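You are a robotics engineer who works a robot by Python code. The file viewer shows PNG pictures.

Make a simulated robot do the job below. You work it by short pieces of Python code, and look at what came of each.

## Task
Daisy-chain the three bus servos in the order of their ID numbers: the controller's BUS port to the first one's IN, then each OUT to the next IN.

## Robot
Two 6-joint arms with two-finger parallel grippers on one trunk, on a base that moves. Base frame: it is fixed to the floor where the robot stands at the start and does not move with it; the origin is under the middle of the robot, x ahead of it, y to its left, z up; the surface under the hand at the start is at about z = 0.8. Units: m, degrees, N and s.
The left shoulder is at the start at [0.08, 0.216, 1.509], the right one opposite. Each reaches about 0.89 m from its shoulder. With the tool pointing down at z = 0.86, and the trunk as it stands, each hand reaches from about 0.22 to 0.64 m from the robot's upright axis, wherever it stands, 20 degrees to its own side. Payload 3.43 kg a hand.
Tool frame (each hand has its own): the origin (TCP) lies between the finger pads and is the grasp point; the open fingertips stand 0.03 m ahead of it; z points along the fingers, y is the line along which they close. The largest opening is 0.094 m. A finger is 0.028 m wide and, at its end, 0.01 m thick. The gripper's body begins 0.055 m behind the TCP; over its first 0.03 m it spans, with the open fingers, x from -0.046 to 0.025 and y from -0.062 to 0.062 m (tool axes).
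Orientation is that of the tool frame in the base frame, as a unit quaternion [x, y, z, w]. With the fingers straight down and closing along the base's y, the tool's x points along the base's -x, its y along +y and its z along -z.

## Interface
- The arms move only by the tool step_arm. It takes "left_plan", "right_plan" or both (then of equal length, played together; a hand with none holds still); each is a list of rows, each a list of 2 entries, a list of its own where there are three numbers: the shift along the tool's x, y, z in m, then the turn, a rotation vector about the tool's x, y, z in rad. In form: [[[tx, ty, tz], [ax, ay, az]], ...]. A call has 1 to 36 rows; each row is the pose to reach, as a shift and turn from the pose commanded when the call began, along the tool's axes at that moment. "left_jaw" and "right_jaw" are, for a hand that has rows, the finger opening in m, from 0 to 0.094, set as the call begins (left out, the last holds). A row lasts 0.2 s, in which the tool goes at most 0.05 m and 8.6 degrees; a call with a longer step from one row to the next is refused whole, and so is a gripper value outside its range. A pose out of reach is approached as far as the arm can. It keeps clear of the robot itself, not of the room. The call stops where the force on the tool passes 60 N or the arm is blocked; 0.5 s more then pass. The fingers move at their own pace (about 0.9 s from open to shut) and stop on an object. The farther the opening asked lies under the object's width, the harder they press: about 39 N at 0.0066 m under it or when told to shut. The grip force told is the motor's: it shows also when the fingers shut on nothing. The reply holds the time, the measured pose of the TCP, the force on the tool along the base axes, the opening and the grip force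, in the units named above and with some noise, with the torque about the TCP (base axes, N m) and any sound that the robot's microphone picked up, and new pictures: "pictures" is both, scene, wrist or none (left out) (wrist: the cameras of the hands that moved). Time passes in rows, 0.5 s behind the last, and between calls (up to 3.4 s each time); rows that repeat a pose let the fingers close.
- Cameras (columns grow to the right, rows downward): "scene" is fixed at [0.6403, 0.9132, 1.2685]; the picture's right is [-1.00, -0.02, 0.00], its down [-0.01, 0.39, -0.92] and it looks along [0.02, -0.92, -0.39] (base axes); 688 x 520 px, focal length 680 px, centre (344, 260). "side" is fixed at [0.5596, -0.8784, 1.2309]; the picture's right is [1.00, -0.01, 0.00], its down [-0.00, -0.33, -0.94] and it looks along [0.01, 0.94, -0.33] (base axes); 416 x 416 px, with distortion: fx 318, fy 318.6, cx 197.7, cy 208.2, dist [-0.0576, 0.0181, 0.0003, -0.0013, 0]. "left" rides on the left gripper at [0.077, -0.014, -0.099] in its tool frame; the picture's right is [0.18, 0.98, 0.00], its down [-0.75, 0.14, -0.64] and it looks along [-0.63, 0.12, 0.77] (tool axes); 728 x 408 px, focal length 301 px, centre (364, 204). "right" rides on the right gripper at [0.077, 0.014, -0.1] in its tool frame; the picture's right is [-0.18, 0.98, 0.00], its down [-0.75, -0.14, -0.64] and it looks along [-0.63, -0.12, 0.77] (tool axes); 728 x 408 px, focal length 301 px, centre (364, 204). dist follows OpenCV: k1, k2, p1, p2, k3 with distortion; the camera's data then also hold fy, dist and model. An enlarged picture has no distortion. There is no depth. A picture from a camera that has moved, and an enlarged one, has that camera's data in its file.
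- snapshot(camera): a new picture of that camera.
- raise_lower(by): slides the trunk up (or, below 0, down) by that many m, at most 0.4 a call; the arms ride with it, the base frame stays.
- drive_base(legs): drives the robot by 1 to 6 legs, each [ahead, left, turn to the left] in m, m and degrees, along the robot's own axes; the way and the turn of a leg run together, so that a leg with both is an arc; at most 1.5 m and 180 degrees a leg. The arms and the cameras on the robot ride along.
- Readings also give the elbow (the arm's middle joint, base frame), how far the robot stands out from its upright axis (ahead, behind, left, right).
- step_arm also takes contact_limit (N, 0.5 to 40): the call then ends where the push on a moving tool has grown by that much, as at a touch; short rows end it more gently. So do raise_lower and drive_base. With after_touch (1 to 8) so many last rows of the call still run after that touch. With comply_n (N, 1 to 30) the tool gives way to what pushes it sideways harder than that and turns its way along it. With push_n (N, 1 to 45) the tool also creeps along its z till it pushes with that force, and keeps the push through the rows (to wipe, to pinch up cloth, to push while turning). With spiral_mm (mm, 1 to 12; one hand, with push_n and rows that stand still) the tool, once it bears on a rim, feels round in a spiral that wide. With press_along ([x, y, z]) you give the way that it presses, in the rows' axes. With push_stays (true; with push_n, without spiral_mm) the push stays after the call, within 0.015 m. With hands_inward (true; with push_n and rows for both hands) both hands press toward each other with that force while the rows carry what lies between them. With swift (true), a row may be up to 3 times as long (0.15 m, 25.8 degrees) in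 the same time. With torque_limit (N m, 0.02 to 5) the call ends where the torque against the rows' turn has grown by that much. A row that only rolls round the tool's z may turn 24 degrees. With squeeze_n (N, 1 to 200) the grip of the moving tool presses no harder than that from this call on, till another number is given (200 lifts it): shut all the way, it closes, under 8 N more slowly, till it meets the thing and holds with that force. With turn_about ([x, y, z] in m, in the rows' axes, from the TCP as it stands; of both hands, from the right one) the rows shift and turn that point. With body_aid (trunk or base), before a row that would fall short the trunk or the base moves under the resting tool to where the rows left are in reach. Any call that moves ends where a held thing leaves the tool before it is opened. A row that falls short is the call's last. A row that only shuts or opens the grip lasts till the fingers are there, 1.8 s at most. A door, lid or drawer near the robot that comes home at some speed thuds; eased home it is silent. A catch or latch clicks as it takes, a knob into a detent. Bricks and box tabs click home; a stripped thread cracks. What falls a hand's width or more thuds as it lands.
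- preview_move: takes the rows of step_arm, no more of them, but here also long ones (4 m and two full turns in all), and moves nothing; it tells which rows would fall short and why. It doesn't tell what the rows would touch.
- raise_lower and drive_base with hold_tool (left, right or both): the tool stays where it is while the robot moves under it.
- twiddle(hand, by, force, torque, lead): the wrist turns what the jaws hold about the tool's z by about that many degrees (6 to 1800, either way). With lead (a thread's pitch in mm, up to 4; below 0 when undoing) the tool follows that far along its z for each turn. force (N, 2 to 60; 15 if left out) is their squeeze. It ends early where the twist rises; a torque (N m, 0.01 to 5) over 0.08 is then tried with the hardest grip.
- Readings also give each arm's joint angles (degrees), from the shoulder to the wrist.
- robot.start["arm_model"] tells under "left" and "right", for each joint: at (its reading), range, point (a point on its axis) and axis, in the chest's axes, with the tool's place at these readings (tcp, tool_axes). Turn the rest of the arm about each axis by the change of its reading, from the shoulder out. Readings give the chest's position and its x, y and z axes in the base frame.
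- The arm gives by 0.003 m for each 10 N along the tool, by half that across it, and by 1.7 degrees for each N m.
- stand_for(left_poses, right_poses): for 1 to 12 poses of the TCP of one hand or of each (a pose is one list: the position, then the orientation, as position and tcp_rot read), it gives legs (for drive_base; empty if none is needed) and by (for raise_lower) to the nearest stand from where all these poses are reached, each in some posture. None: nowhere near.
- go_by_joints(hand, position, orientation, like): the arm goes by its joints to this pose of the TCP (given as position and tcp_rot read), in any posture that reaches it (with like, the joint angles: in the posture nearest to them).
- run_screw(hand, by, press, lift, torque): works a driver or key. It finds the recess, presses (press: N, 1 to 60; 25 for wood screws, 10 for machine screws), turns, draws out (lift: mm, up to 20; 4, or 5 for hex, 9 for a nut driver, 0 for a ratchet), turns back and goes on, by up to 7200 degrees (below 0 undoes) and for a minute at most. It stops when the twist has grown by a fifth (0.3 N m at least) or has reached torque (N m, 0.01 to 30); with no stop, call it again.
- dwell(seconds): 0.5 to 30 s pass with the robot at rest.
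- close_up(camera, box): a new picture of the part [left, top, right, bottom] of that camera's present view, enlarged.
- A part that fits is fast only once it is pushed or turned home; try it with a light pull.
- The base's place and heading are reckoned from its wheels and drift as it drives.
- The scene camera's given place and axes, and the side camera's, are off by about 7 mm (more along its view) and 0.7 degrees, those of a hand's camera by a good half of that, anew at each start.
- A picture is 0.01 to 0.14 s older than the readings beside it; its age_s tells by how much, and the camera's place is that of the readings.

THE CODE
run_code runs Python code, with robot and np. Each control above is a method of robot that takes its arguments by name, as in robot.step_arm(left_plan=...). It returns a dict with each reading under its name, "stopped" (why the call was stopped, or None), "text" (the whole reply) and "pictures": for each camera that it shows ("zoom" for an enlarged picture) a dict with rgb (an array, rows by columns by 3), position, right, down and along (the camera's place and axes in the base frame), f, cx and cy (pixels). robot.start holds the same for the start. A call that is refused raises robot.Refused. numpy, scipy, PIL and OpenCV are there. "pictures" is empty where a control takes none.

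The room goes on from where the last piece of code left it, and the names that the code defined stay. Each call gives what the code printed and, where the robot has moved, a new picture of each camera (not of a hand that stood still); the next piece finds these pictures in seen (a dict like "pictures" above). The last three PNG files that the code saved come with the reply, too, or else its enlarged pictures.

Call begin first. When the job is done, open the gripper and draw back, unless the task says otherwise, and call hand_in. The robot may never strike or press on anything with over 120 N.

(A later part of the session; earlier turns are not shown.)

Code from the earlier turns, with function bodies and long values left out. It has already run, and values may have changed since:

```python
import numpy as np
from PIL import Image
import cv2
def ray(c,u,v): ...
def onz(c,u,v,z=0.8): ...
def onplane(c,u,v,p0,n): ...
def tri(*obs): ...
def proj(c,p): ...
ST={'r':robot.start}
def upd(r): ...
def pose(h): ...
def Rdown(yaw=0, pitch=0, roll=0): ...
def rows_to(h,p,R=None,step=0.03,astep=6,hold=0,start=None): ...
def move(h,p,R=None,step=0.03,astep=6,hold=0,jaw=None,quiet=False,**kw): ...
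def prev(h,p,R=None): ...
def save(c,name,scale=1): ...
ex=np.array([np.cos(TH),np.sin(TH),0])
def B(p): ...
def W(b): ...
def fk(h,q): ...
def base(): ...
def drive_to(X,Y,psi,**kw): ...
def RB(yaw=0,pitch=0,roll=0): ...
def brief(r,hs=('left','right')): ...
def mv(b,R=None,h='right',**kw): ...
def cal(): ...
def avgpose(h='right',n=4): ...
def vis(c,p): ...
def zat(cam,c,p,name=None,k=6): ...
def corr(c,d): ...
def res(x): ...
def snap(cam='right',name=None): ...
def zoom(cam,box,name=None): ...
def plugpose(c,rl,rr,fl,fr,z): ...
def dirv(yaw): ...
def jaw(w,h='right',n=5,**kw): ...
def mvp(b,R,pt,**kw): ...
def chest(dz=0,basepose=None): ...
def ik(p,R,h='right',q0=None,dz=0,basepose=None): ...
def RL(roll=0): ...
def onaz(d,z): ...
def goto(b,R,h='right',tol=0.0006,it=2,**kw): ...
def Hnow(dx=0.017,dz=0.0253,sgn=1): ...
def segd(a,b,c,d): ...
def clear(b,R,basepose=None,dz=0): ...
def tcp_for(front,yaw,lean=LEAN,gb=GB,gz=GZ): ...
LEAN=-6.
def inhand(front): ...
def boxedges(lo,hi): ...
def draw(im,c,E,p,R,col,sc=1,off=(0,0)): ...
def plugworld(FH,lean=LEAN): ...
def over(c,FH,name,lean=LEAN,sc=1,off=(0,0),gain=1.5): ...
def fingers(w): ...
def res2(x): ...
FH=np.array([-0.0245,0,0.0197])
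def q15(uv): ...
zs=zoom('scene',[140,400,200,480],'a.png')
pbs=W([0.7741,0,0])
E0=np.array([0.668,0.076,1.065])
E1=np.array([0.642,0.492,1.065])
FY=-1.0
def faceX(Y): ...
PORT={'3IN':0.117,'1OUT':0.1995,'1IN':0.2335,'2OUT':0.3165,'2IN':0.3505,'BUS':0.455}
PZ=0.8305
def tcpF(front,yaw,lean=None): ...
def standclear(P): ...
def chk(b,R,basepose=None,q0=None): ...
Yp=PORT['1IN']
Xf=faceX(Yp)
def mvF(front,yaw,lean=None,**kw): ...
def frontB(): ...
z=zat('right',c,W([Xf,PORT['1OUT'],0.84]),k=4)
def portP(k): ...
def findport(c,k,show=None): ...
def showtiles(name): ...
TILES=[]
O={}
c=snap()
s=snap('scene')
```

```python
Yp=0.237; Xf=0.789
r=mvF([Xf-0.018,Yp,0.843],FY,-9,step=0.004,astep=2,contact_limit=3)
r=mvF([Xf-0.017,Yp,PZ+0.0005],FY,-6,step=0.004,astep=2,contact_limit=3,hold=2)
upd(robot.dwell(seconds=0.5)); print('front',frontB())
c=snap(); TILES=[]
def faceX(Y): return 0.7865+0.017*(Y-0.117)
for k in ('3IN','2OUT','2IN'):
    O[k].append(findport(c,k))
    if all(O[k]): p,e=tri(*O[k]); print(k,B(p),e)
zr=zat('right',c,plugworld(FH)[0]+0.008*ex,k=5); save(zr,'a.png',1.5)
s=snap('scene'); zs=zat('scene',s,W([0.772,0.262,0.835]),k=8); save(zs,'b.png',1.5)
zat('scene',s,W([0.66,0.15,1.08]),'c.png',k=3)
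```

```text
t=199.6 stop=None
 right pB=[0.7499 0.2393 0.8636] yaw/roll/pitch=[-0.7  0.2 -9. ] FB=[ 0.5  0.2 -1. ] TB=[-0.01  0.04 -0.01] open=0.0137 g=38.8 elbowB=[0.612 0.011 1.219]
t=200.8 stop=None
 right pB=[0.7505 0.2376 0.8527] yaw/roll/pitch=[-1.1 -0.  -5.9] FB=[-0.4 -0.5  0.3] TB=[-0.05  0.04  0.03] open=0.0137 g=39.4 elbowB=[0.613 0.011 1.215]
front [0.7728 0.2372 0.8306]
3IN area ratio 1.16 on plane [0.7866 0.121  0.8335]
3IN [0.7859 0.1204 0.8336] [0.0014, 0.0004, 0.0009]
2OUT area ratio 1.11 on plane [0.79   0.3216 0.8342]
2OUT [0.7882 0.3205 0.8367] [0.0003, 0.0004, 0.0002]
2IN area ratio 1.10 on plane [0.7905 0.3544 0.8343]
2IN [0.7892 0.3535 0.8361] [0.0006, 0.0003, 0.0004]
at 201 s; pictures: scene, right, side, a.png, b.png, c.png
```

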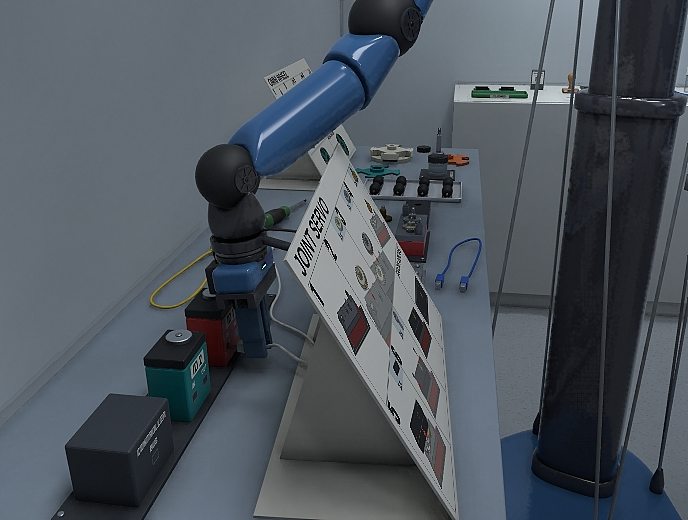

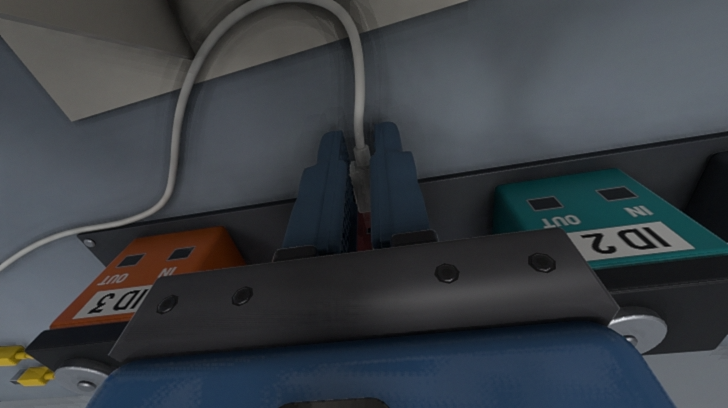

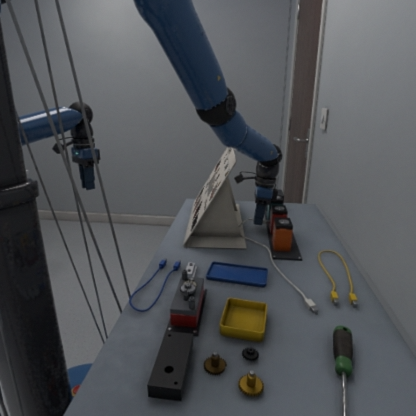

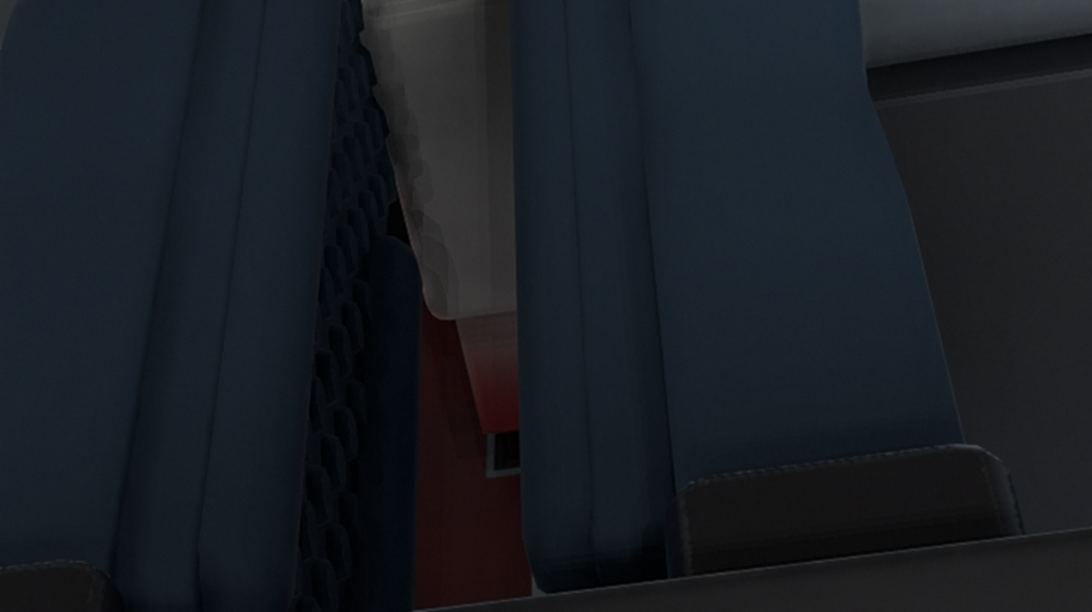

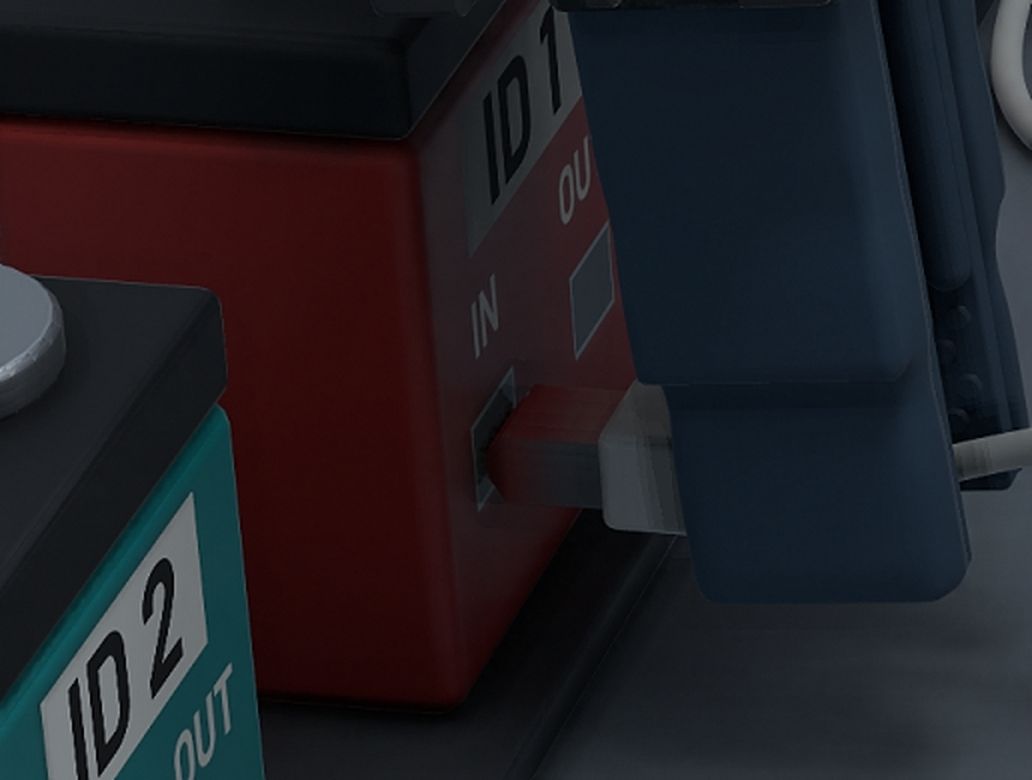

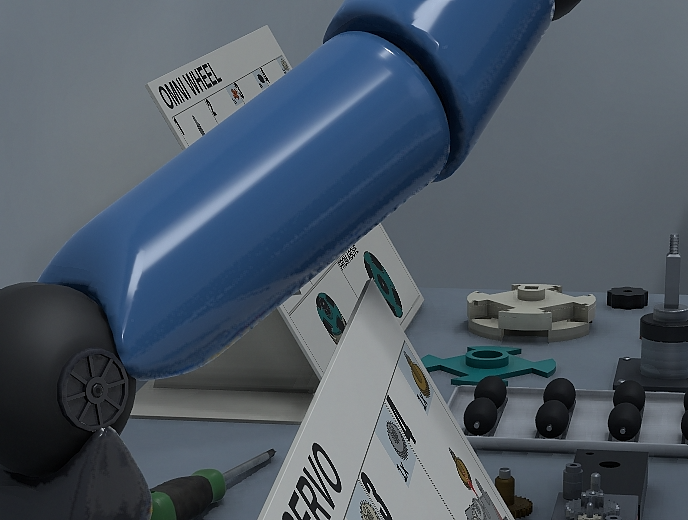

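```python
def rel(d,h='right',step=0.002,hold=0,**kw):
    p,R=pose(h); dt=R.inv().apply(W(np.array(d,float))); n=int(max(1,np.ceil(np.linalg.norm(dt)/step)))
    rows=[[list(map(float,dt*i/n)),[0,0,0]] for i in range(1,n+1)]; rows+=[rows[-1]]*hold
    r=upd(robot.step_arm(**{h+'_plan':rows},**kw)); brief(r,(h,)); print('   front',frontB()); return r
def look(Y=None):
    c=snap(); zr=zat('right',c,plugworld(FH)[0]+0.006*ex,k=5); 
    Image.fromarray(np.clip(cv2.resize(zr['rgb'],None,fx=1.5,fy=1.5,interpolation=cv2.INTER_CUBIC)*2.0,0,255).astype(np.uint8)).save('a.png')
    s=snap('scene'); f=frontB(); zs=zat('scene',s,W(np.array([0.768,f[1]+0.027,0.835])),k=8)
    Image.fromarray(np.clip(cv2.resize(zs['rgb'],None,fx=1.5,fy=1.5,interpolation=cv2.INTER_CUBIC)*1.8,0,255).astype(np.uint8)).save('b.png')
    return zr,zs
r=rel([0,0.0008,0.0013],hold=2)
r=rel(dirv(FY)*0.008,step=0.001,contact_limit=8,hold=2)
zr,zs=look()
```

```text
t=202.0 stop=None
 right pB=[0.7501 0.2374 0.854 ] yaw/roll/pitch=[-1.1  0.1 -6. ] FB=[-0.2  0.2  0.9] TB=[-0.03  0.03  0.03] open=0.0137 g=38.4 elbowB=[0.611 0.003 1.216]
   front [0.7724 0.237  0.8319]
t=204.2 stop=None
 right pB=[0.757  0.238  0.8547] yaw/roll/pitch=[-1.   0.2 -6.2] FB=[-2.6  2.5 -0.3] TB=[0.06 0.15 0.07] open=0.0137 g=39.0 elbowB=[0.618 0.015 1.22 ]
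   front [0.7792 0.2376 0.8325]
at 204 s; pictures: scene, right, side, a.png, b.png
```

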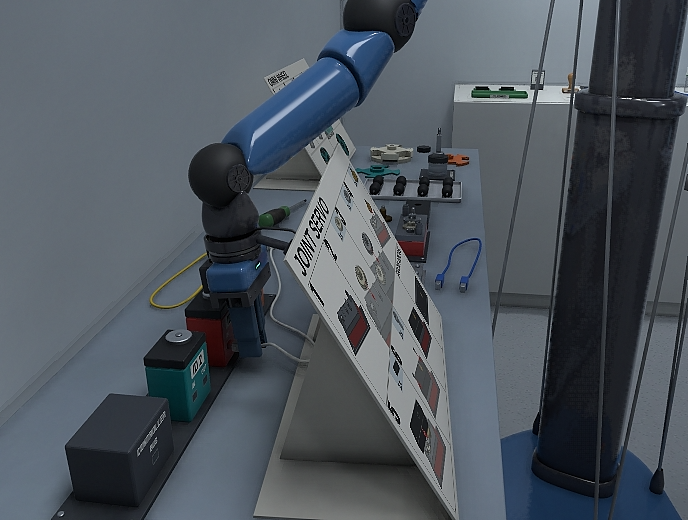

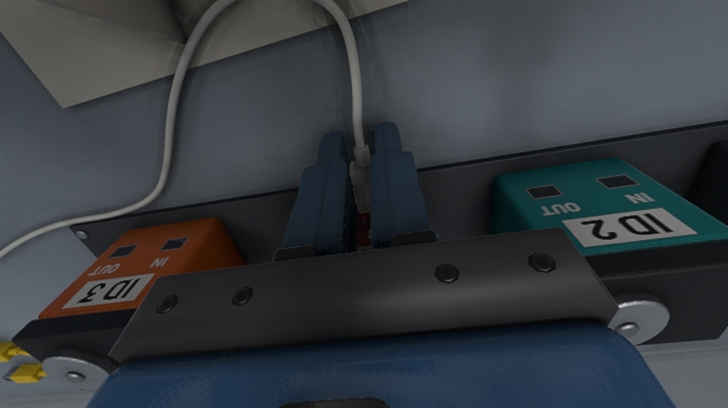

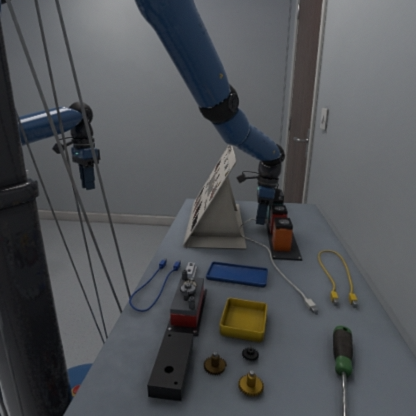

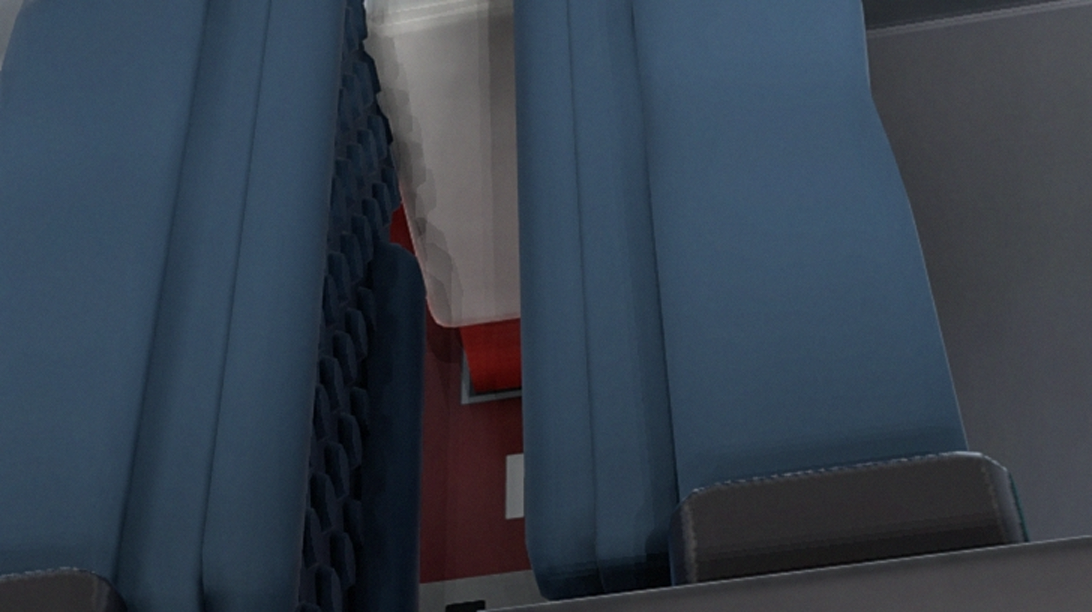

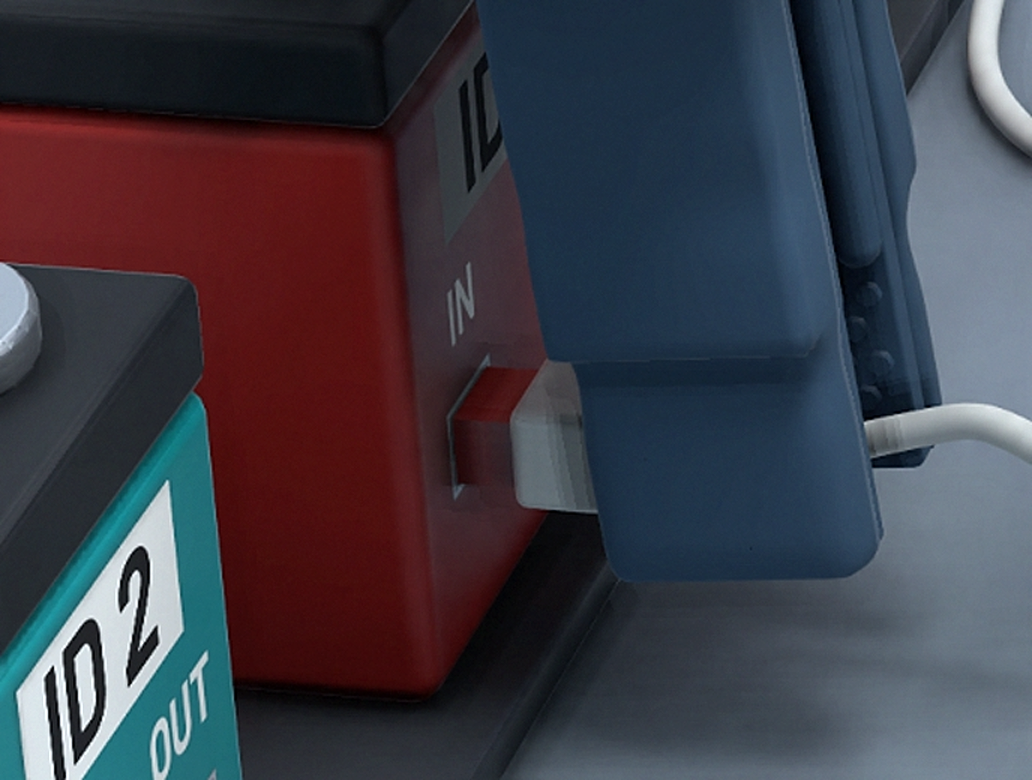

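```python
r=rel(dirv(FY)*0.004+[0,0.0004,0],step=0.001,contact_limit=15,hold=2)
r=rel(dirv(FY)*0.003,step=0.001,contact_limit=15,hold=2)
r=rel(dirv(FY)*0.003,step=0.001,contact_limit=15,hold=2)
print(r['text'][-500:])
zr,zs=look()
```

```text
t=205.8 stop=None
 right pB=[0.7582 0.2368 0.855 ] yaw/roll/pitch=[-1.   0.1 -6.3] FB=[-7.4  1.8  0.4] TB=[0.04 0.22 0.07] open=0.0137 g=39.0 elbowB=[0.62  0.014 1.224]
   front [0.7803 0.2365 0.8327]
t=207.0 stop=None
 right pB=[0.7594 0.2378 0.8543] yaw/roll/pitch=[-1.  -0.1 -6.4] FB=[-9.9  1.6  0.3] TB=[0.02 0.2  0.06] open=0.0137 g=39.4 elbowB=[0.625 0.017 1.229]
   front [0.7816 0.2374 0.832 ]
t=208.2 stop=None
 right pB=[0.7638 0.2374 0.8538] yaw/roll/pitch=[-0.9  0.2 -6.3] FB=[-9.5  4.2  0.9] TB=[0.06 0.22 0.07] open=0.0137 g=39.1 elbowB=[0.627 0.021 1.231]
 ! heard: snap
   front [0.786  0.2372 0.8315]
 0.21, 0.07]
right_opening: 0.0137
right_gripper_force: 39.1
right_joint angles: [14.5, 34.9, 0.0, 29.2, 5.7, -67.9, 51.9]
right_elbow: [0.6239, -0.0694, 1.2306]
right joints allow a turn about the tool's z of: [120.0, -220.0]
trunk travel left (down, up): [-0.837, 0.003]
robot x, y, heading: [0.2296, -0.1973, 59.6]
stands out: [0.621, 0.379, 0.354, 0.393]
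chest position: [0.2273, -0.1965, 1.5052]
chest axes: [[0.5074, 0.8617, 0.0], [-0.8617, 0.5074, -0.0015], [-0.0013, 0.0007, 1.0]]
heard: snap
at 208 s; pictures: scene, right, side, a.png, b.png
```

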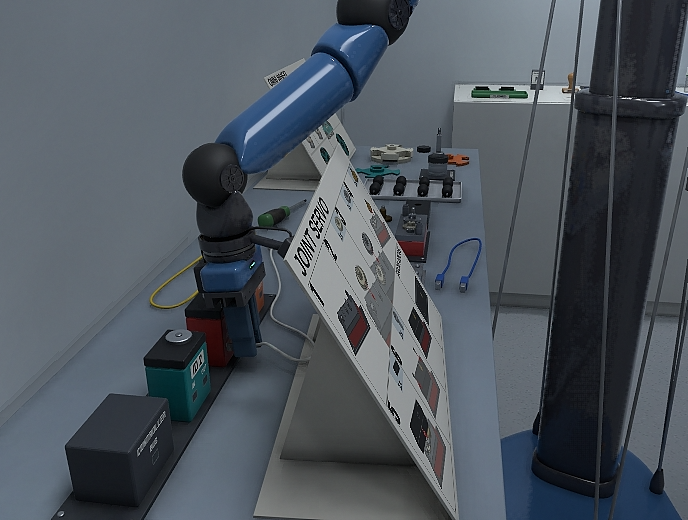

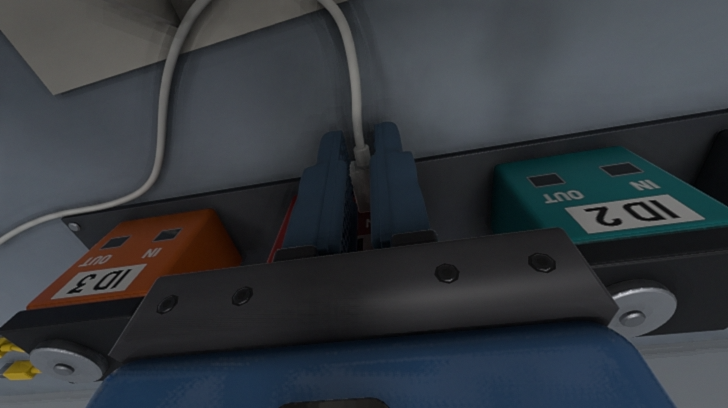

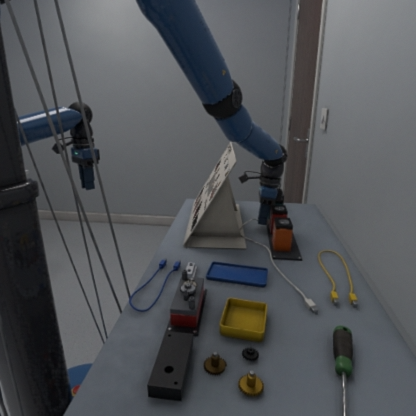

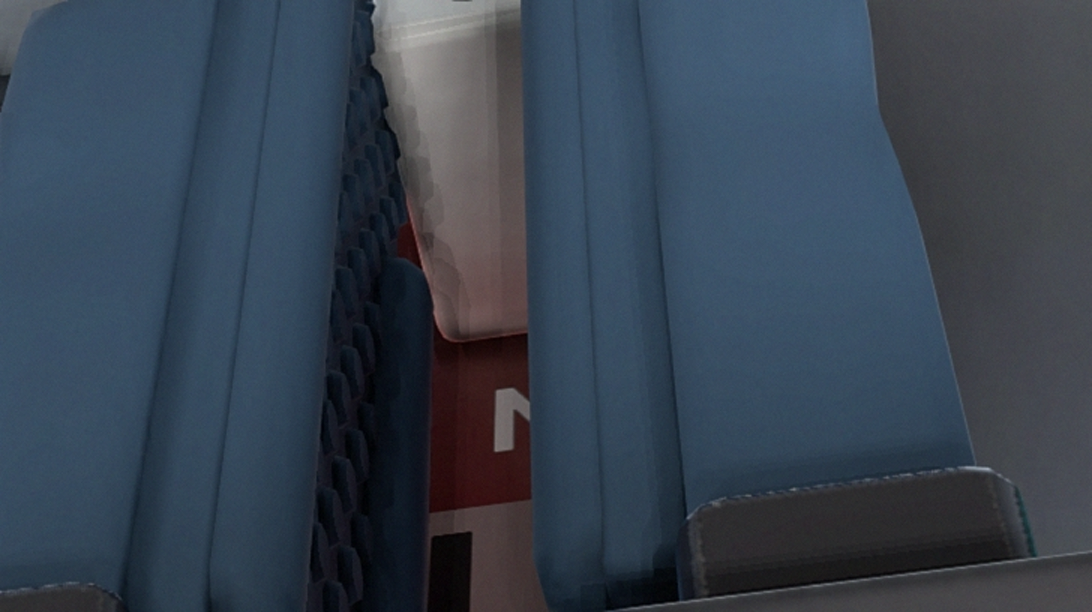

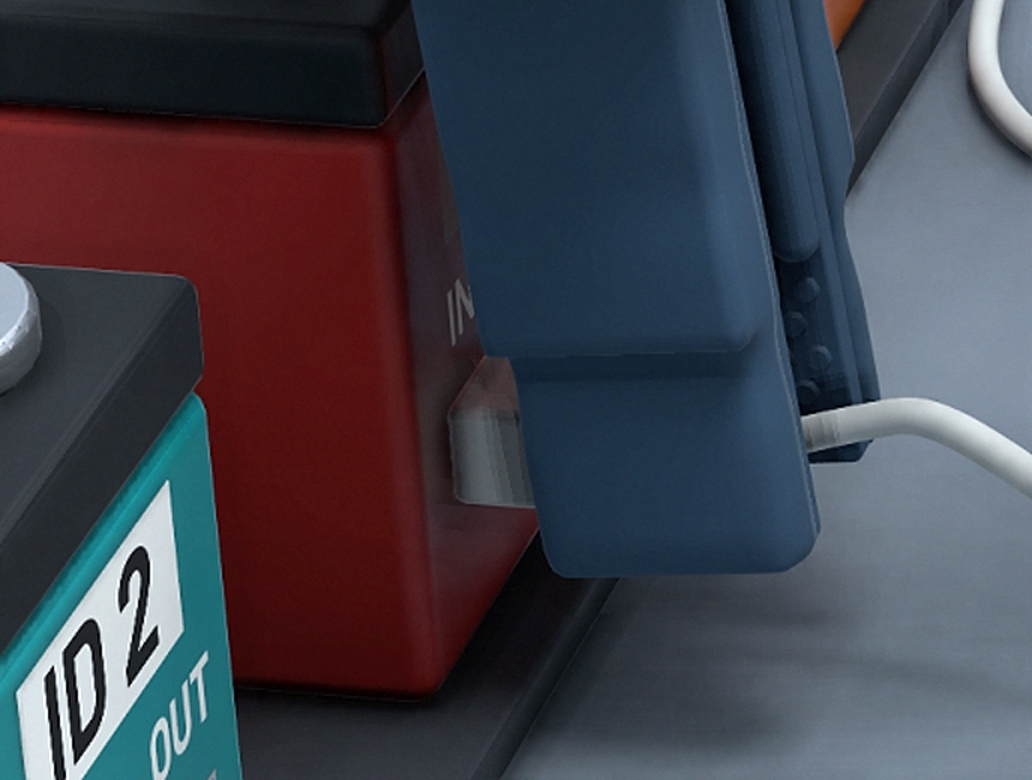

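```python
r=rel(dirv(FY)*0.0015+[0,0.0005,0],step=0.0008,contact_limit=8,hold=3)
r=rel(-dirv(FY)*0.0035,step=0.001,hold=3)
r=rel(-dirv(FY)*0.0015,step=0.0008,hold=3)
```

```text
t=209.4 stop=None
 right pB=[0.7639 0.2376 0.8539] yaw/roll/pitch=[-1.  -0.1 -6.6] FB=[-10.1   2.4  -0.4] TB=[0.05 0.22 0.08] open=0.0137 g=39.2 elbowB=[0.626 0.022 1.232]
   front [0.786  0.2371 0.8315]
t=210.9 stop=None
 right pB=[0.7638 0.2377 0.8537] yaw/roll/pitch=[-1.2 -0.1 -6.2] FB=[-5.5  0.1  1.5] TB=[-0.    0.09  0.  ] open=0.0137 g=38.9 elbowB=[0.629 0.022 1.23 ]
   front [0.786  0.2372 0.8315]
t=212.0 stop=None
 right pB=[0.7638 0.2377 0.8537] yaw/roll/pitch=[-1.1 -0.2 -6.1] FB=[-2.9 -0.3  0.9] TB=[-0.03  0.06 -0.06] open=0.0137 g=38.9 elbowB=[0.623 0.024 1.227]
   front [0.786  0.2373 0.8315]
at 212 s; pictures: scene, side
```

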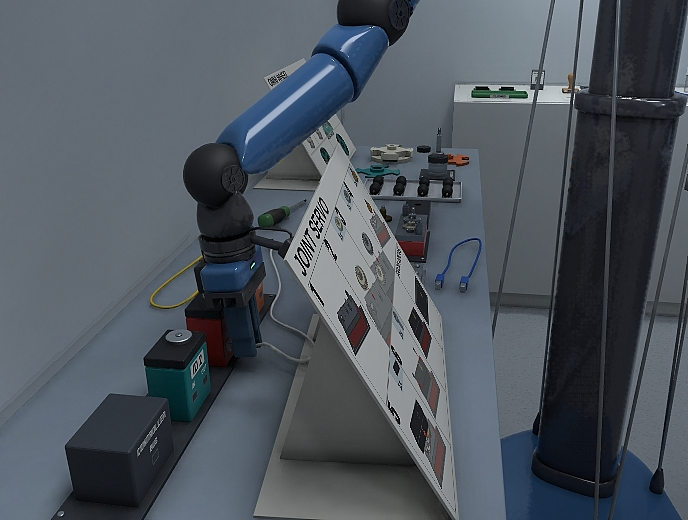

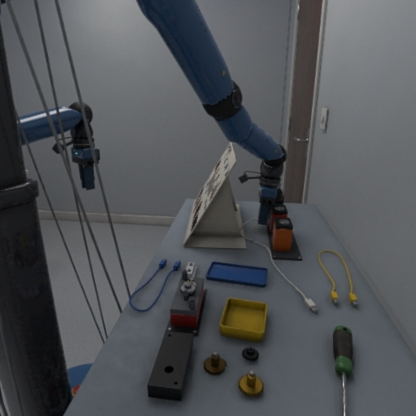

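```python
r=rel(-dirv(FY)*0.0035,step=0.001,hold=3)
r=rel(dirv(FY)*0.0018,step=0.001,hold=3)
SEAT={'1IN':frontB()}
r=jaw(0.022,n=4)
f=frontB()
r=mvF(f+[-0.003,0,0.022],FY,-8,step=0.005,contact_limit=4)
r=mvF(f+[-0.008,0,0.06],FY,-12,step=0.008)
r=mvF([0.795,f[1],0.955],FY,-8,step=0.012,hold=1)
s=snap('scene'); zs=zat('scene',s,W([0.768,0.264,0.835]),'b.png',k=6)
```

```text
t=213.5 stop=None
 right pB=[0.7636 0.2376 0.8536] yaw/roll/pitch=[-1.  -0.  -5.9] FB=[ 5.6 -0.3 -0.1] TB=[ 0.01 -0.02  0.02] open=0.0137 g=38.9 elbowB=[0.619 0.017 1.225]
   front [0.786  0.2372 0.8315]
t=214.6 stop=None
 right pB=[0.7637 0.2376 0.8536] yaw/roll/pitch=[-1.  -0.  -5.9] FB=[2.9 0.9 0. ] TB=[0.01 0.02 0.  ] open=0.0137 g=39.3 elbowB=[0.622 0.018 1.227]
   front [0.786  0.2372 0.8315]
t=215.8 stop=None
 right pB=[0.7631 0.2382 0.8549] yaw/roll/pitch=[-1.  -0.  -5.9] FB=[-0.2 -0.1 -0.8] TB=[0.05 0.01 0.01] open=0.0218 g=0.1 elbowB=[0.622 0.018 1.227]
t=217.2 stop=None
 right pB=[0.7594 0.2387 0.8777] yaw/roll/pitch=[-1.1  0.  -7.9] FB=[0.6 0.5 0.1] TB=[0.02 0.   0.05] open=0.0218 g=0.1 elbowB=[0.617 0.002 1.215]
t=218.6 stop=None
 right pB=[0.7587 0.2377 0.9166] yaw/roll/pitch=[ -1.   -0.2 -12. ] FB=[0.2 0.1 0.1] TB=[0.02 0.   0.02] open=0.0218 g=0.1 elbowB=[ 0.612 -0.003  1.21 ]
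t=220.1 stop=None
 right pB=[0.7729 0.2358 0.9778] yaw/roll/pitch=[-1.1  0.3 -8.1] FB=[ 0.4 -0.   0.1] TB=[0.01 0.01 0.01] open=0.0218 g=0.1 elbowB=[ 0.603 -0.016  1.198]
at 220 s; pictures: scene, right, side, b.png
```

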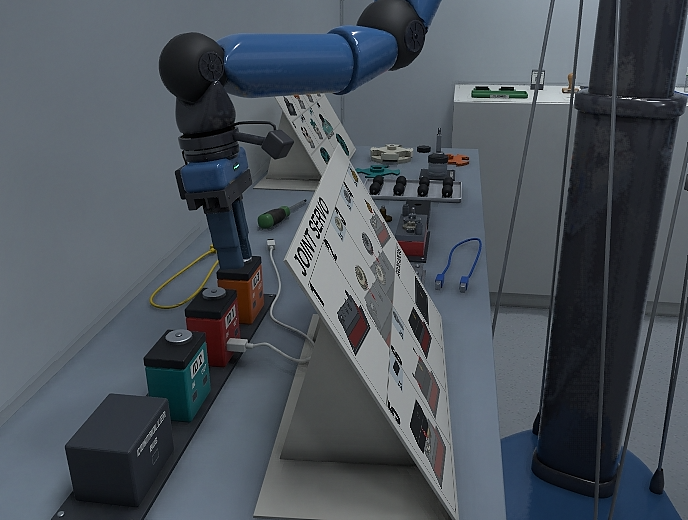

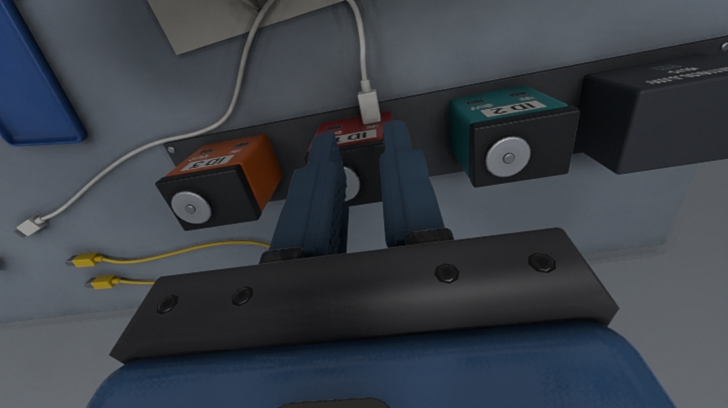

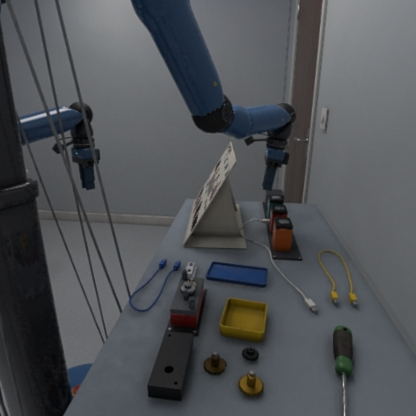

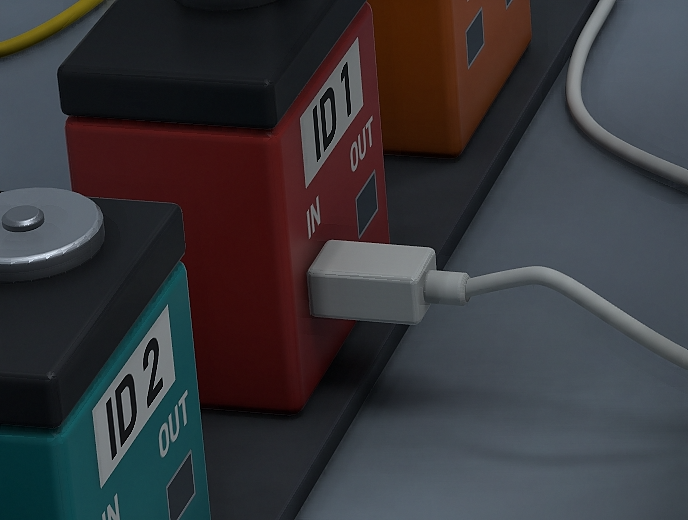

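```python
c=snap(); z=zat('right',c,W([0.79,0.455,0.84]),k=6); save(z,'a.png',1.5); zBUS1=z
r=mv([0.785,0.10,0.98],RB(0,-6),step=0.02)
r=mv([0.79,-0.08,0.97],RB(0,0),step=0.02)
r=drive_to(0.25,-0.32,68,hold_tool='right'); brief(r)
r=mv([0.82,-0.155,0.88],RB(100,0),astep=8,jaw=0.03,hold=2)
c=snap(); z=zat('right',c,W([0.825,-0.17,0.805]),'b.png',k=3)
```

```text
t=221.9 stop=None
 right pB=[0.7859 0.1013 0.9788] yaw/roll/pitch=[ 0.4 -0.1 -5.9] FB=[0.3 0.1 0. ] TB=[ 0.   -0.03  0.01] open=0.0218 g=0.1 elbowB=[ 0.562 -0.104  1.157]
t=224.3 stop=None
 right pB=[ 0.7883 -0.0806  0.9728] yaw/roll/pitch=[-0.1  0.1 -0.4] FB=[ 0.4  0.1 -0.2] TB=[ 0.01 -0.01  0.  ] open=0.0218 g=0.1 elbowB=[ 0.488 -0.171  1.142]
drive None (array([ 0.2455, -0.3192]), np.float64(68.1))
t=228.3 stop=None
 left pB=[0.1795 0.0069 0.9781] yaw/roll/pitch=[50.5 -0.3  0.1] FB=[-1. -0.  1.] TB=[ 0.01 -0.01 -0.01] open=0.0196 g=0.0 elbowB=[ 0.02  -0.269  1.162]
 right pB=[ 0.788  -0.0755  0.9734] yaw/roll/pitch=[ 0.2 -0.1 -0.2] FB=[0.3 1.  0.2] TB=[0.   0.   0.01] open=0.0218 g=0.0 elbowB=[ 0.542 -0.273  1.152]
t=231.4 stop=None
 right pB=[ 0.821  -0.1563  0.8785] yaw/roll/pitch=[99.9  0.4  0.1] FB=[-0.1  0.3 -0.2] TB=[ 0.04 -0.06  0.01] open=0.0296 g=0.1 elbowB=[ 0.541 -0.295  1.147]
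at 231 s; pictures: scene, right, left, side, a.png, b.png
```

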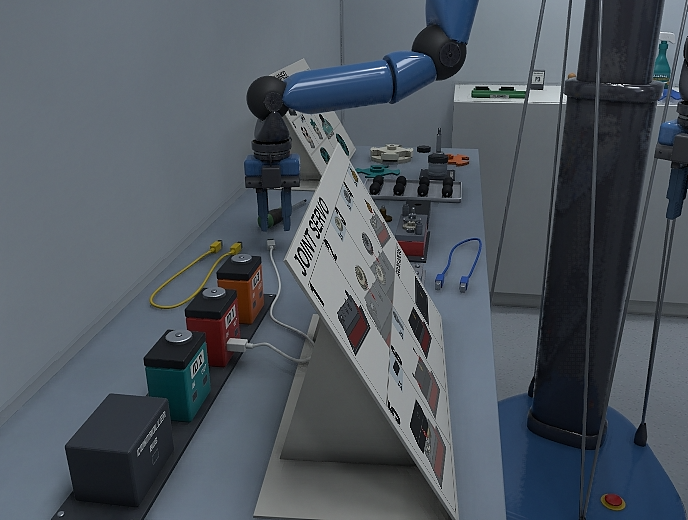

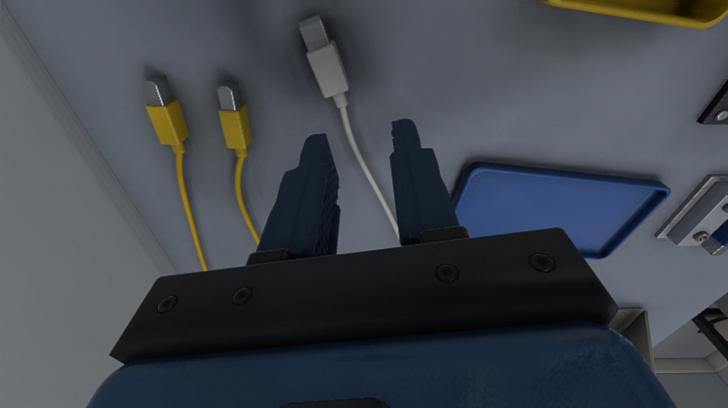

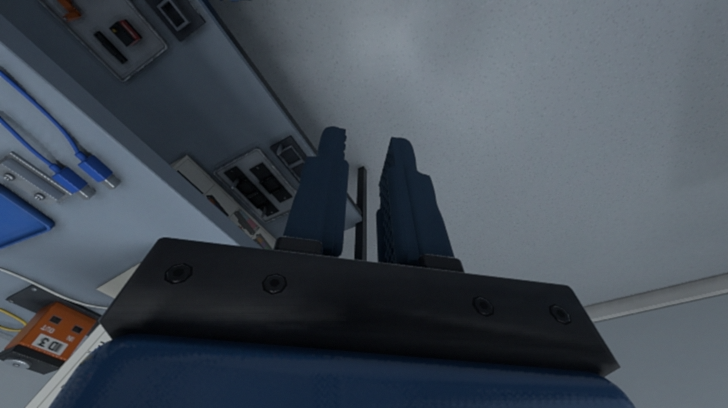

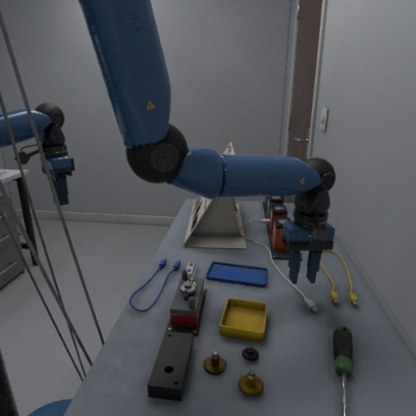

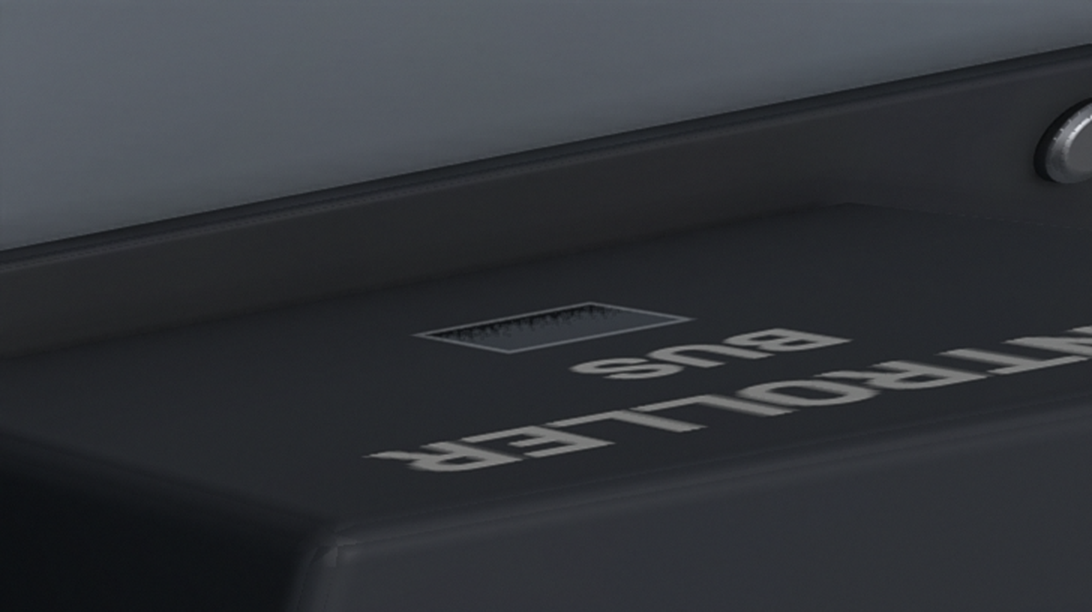

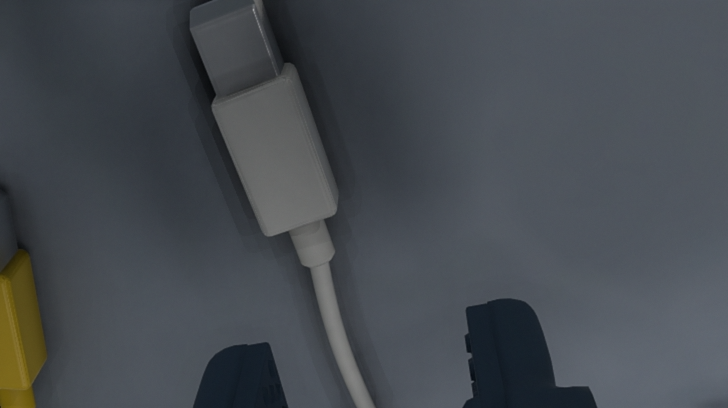

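```python
print('BUS',B(onz(zBUS1,*q15((554,327)),0.8315)))
f,yw=plugpose(z,(265,237),(332,216),(211,105),(287,77),0.811)
def pick(f,yw,rev=True,op=0.026,zt=0.8322):
    g=f-dirv(yw)*0.017; R=RB(yw+180 if rev else yw)
    r=goto([g[0],g[1],0.852],R,jaw=op)
    r=mv([g[0],g[1],zt],R,step=0.003,contact_limit=4)
    r=jaw(0.0,squeeze_n=30); p=B(pose('right')[0])
    r=mv([p[0],p[1],0.87],R,step=0.015)
    return p[2]
zt=pick(f,yw)
def shoulder(h):
    cp,cR=chest(); return B(fk(h,ST['r'][h+'_joint angles'])[2][1]@cR.T+cp)
shL=shoulder('left')*[1,1,0]; print(shL,shoulder('right'))
HY=186.
Hp=onaz(0.54,0.98); print(Hp)
prev('left',W(onaz(0.22,0.96)),RB(HY-180,0))
q,e,pts=ik(W(Hp+dirv(HY)*0.032),RL(0),'left',q0=[-60,0,0,70,0,20,0]); print(q.round(0),e,[B(p).round(3) for p in pts[[1,3,5]]])
```

```text
BUS [0.7941 0.4631 0.8315]
front [ 0.8437 -0.1909  0.811 ] len 0.0240 w 0.0133 0.0140 yaw -74.0
t=233.1 stop=None
 right pB=[ 0.8393 -0.1747  0.8524] yaw/roll/pitch=[106.2   0.2   0.2] FB=[-1.1 -0.4 -0.7] TB=[ 0.01 -0.01  0.02] open=0.0258 g=0.1 elbowB=[ 0.557 -0.292  1.15 ]
t=235.0 stop=None
 right pB=[ 0.8397 -0.176   0.8334] yaw/roll/pitch=[105.7  -0.    0.2] FB=[ 0.4 -0.1 -0.3] TB=[ 0.   -0.01  0.01] open=0.0258 g=0.1 elbowB=[ 0.566 -0.291  1.149]
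t=236.8 stop=None
 right pB=[ 0.8394 -0.1735  0.8317] yaw/roll/pitch=[105.8   0.   -0.3] FB=[-0.1 -0.1  0.6] TB=[-0.02  0.02 -0.01] open=0.0141 g=30.7 elbowB=[ 0.567 -0.288  1.154]
t=237.9 stop=None
 right pB=[ 0.8394 -0.1737  0.87  ] yaw/roll/pitch=[105.7   0.   -0. ] FB=[ 0.5  0.4 -0.7] TB=[-0.02  0.03  0.03] open=0.0141 g=30.7 elbowB=[ 0.554 -0.295  1.149]
[ 0.0797 -0.1654  0.    ] [ 0.4797 -0.3264  1.5056]
[ 0.6167 -0.1089  0.98  ]
every row is in reach
[-62.  -1.   0.  68.  -0.  24.   0.] 3.1558995664558504e-13 [array([ 0.08 , -0.165,  1.506]), array([ 0.107, -0.162,  1.142]), array([ 0.381, -0.134,  0.98 ])]
at 238 s; pictures: scene, right, side
```

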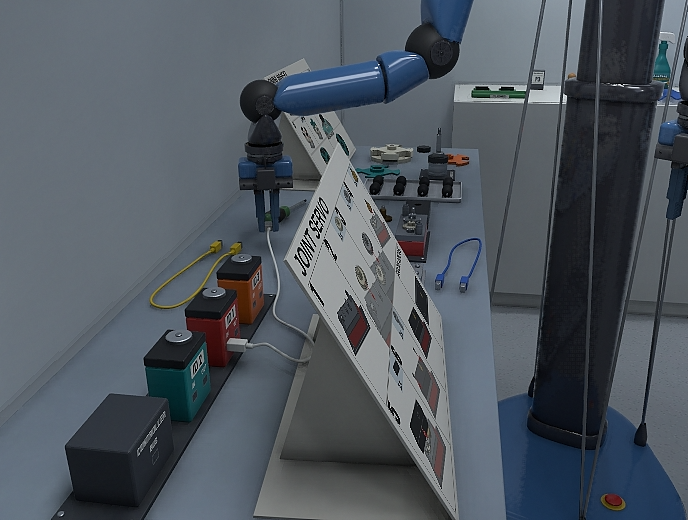

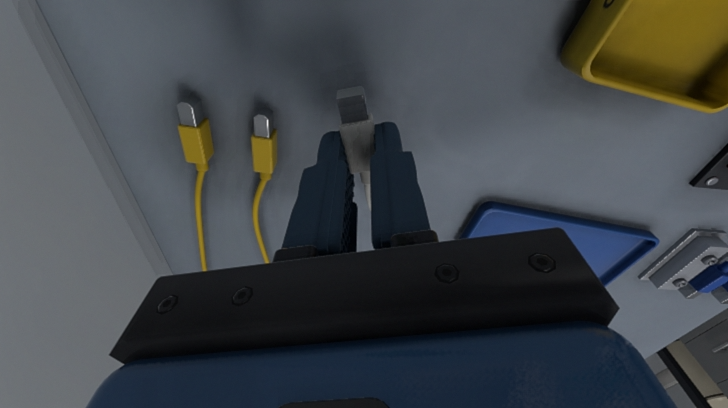

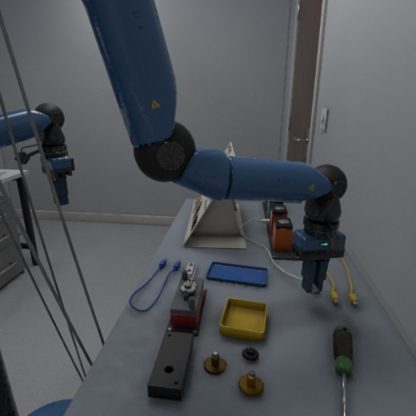

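```python
r=mv(onaz(0.22,0.96),RB(HY-180,0),h='left',astep=8)
prev('left',W(onaz(0.44,0.98)),RL(0))
r=mv(onaz(0.44,0.98),RL(0),h='left',jaw=0.02)
print(r['left_joint angles'])
r=mv([0.77,-0.13,0.93],RB(60),step=0.015,astep=5)
dzp=zt-0.8055
r=goto(Hp-dirv(HY)*0.017+[0,0,dzp],RB(HY-180),step=0.015,astep=5)
```

```text
t=239.8 stop=None
 left pB=[ 0.3009 -0.1437  0.9596] yaw/roll/pitch=[ 5.9  0.2 -0. ] FB=[-1.  -0.1  0.5] TB=[-0.03 -0.01  0.02] open=0.0196 g=0.2 elbowB=[-0.017 -0.174  1.157]
left hand would fall short: row 5, 6 (row 5: the arm would meet the robot's body; short by 0.01 m and 4.0 degrees; another posture of the arm reaches the last pose; with body_aid the robot looks for a place from which the rows are in reach)
t=243.7 stop=None
 left pB=[ 0.5152 -0.1173  0.982 ] yaw/roll/pitch=[ 6.1 -0.2 90. ] FB=[-0.1  0.4  0.2] TB=[-0.03  0.02  0.02] open=0.0196 g=0.2 elbowB=[ 0.037 -0.17   1.142]
[-61.9, -12.5, 0.0, 78.7, -0.1, 23.8, 0.4]
t=246.1 stop=None
 right pB=[ 0.7686 -0.1303  0.9312] yaw/roll/pitch=[60.4  0.2 -0.1] FB=[ 0.6  0.2 -0.8] TB=[-0.02 -0.02 -0.02] open=0.0141 g=30.3 elbowB=[ 0.505 -0.308  1.145]
t=250.3 stop=None
 right pB=[ 0.6333 -0.1073  1.0051] yaw/roll/pitch=[ 6.   0.2 -0.1] FB=[ 0.1  0.5 -1.3] TB=[-0.02  0.02 -0.04] open=0.0141 g=30.5 elbowB=[ 0.454 -0.362  1.146]
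at 250 s; pictures: scene, right, left, side
```

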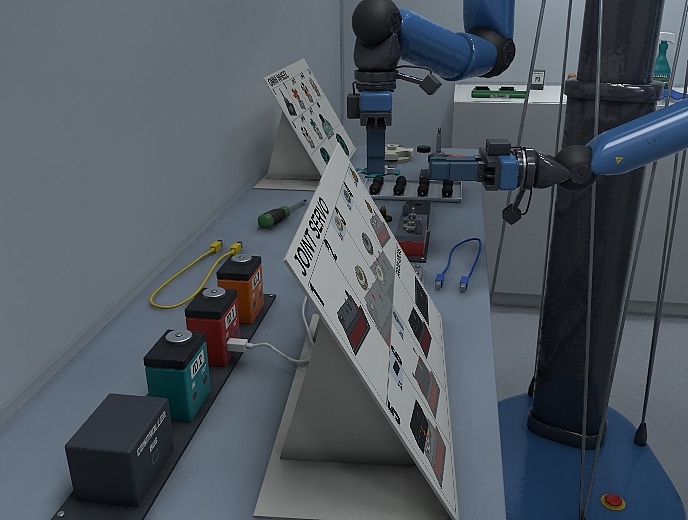

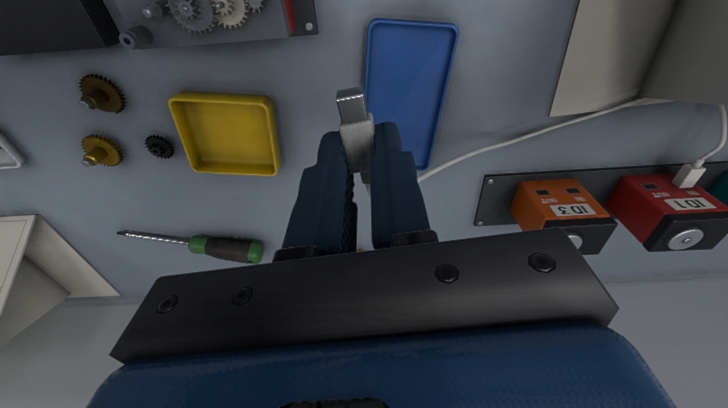

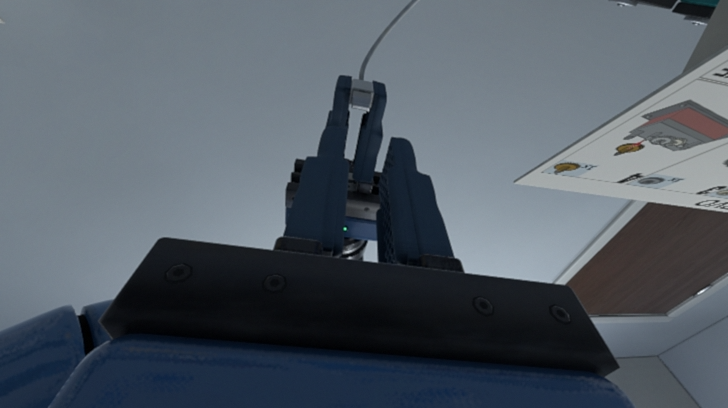

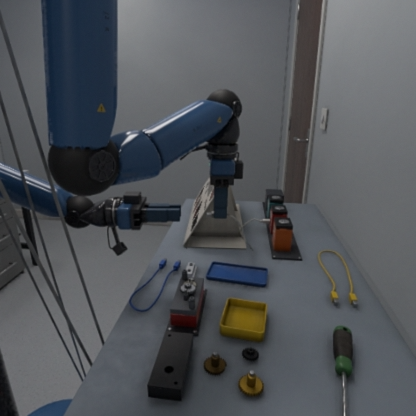

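```python
def left_take(Hn,RLx):
    r=goto(Hn+dirv(HY)*0.055,RLx,h='left',jaw=0.02,astep=8)
    r=mv(Hn+dirv(HY)*0.0325,RLx,h='left',step=0.003,contact_limit=3)
    return r
Hn=Hnow(0.017,dzp); print(Hn)
r=left_take(Hn,RL(-90))
c=snap(); zat('right',c,W(Hn),'a.png',k=3)
cl=snap('left'); zat('left',cl,W(Hn),'b.png',k=3)
s=snap('side'); zat('side',s,W(Hn),'c.png',k=6)
```

```text
[ 0.6164 -0.109   0.9789]
t=254.1 stop=None
 left pB=[ 0.5607 -0.1148  0.9792] yaw/roll/pitch=[  7.2 -89.8  88.9] FB=[-0.2 -0.2 -0.8] TB=[ 0.    0.04 -0.01] open=0.0196 g=0.1 elbowB=[ 0.085 -0.162  1.143]
t=254.5 stop=None
 left pB=[ 0.5606 -0.1148  0.9789] yaw/roll/pitch=[ 18.5 -89.7  77.6] FB=[-0.3 -0.2  0.5] TB=[0.01 0.02 0.  ] open=0.0196 g=0.1 elbowB=[ 0.085 -0.162  1.143]
 ! left hand out of reach, approached as far as the arm can: row 1 (row 1: the arm would meet the robot's body; short by 0.003 m and 0.0 degrees)
at 255 s; pictures: scene, left, side, a.png, b.png, c.png
```

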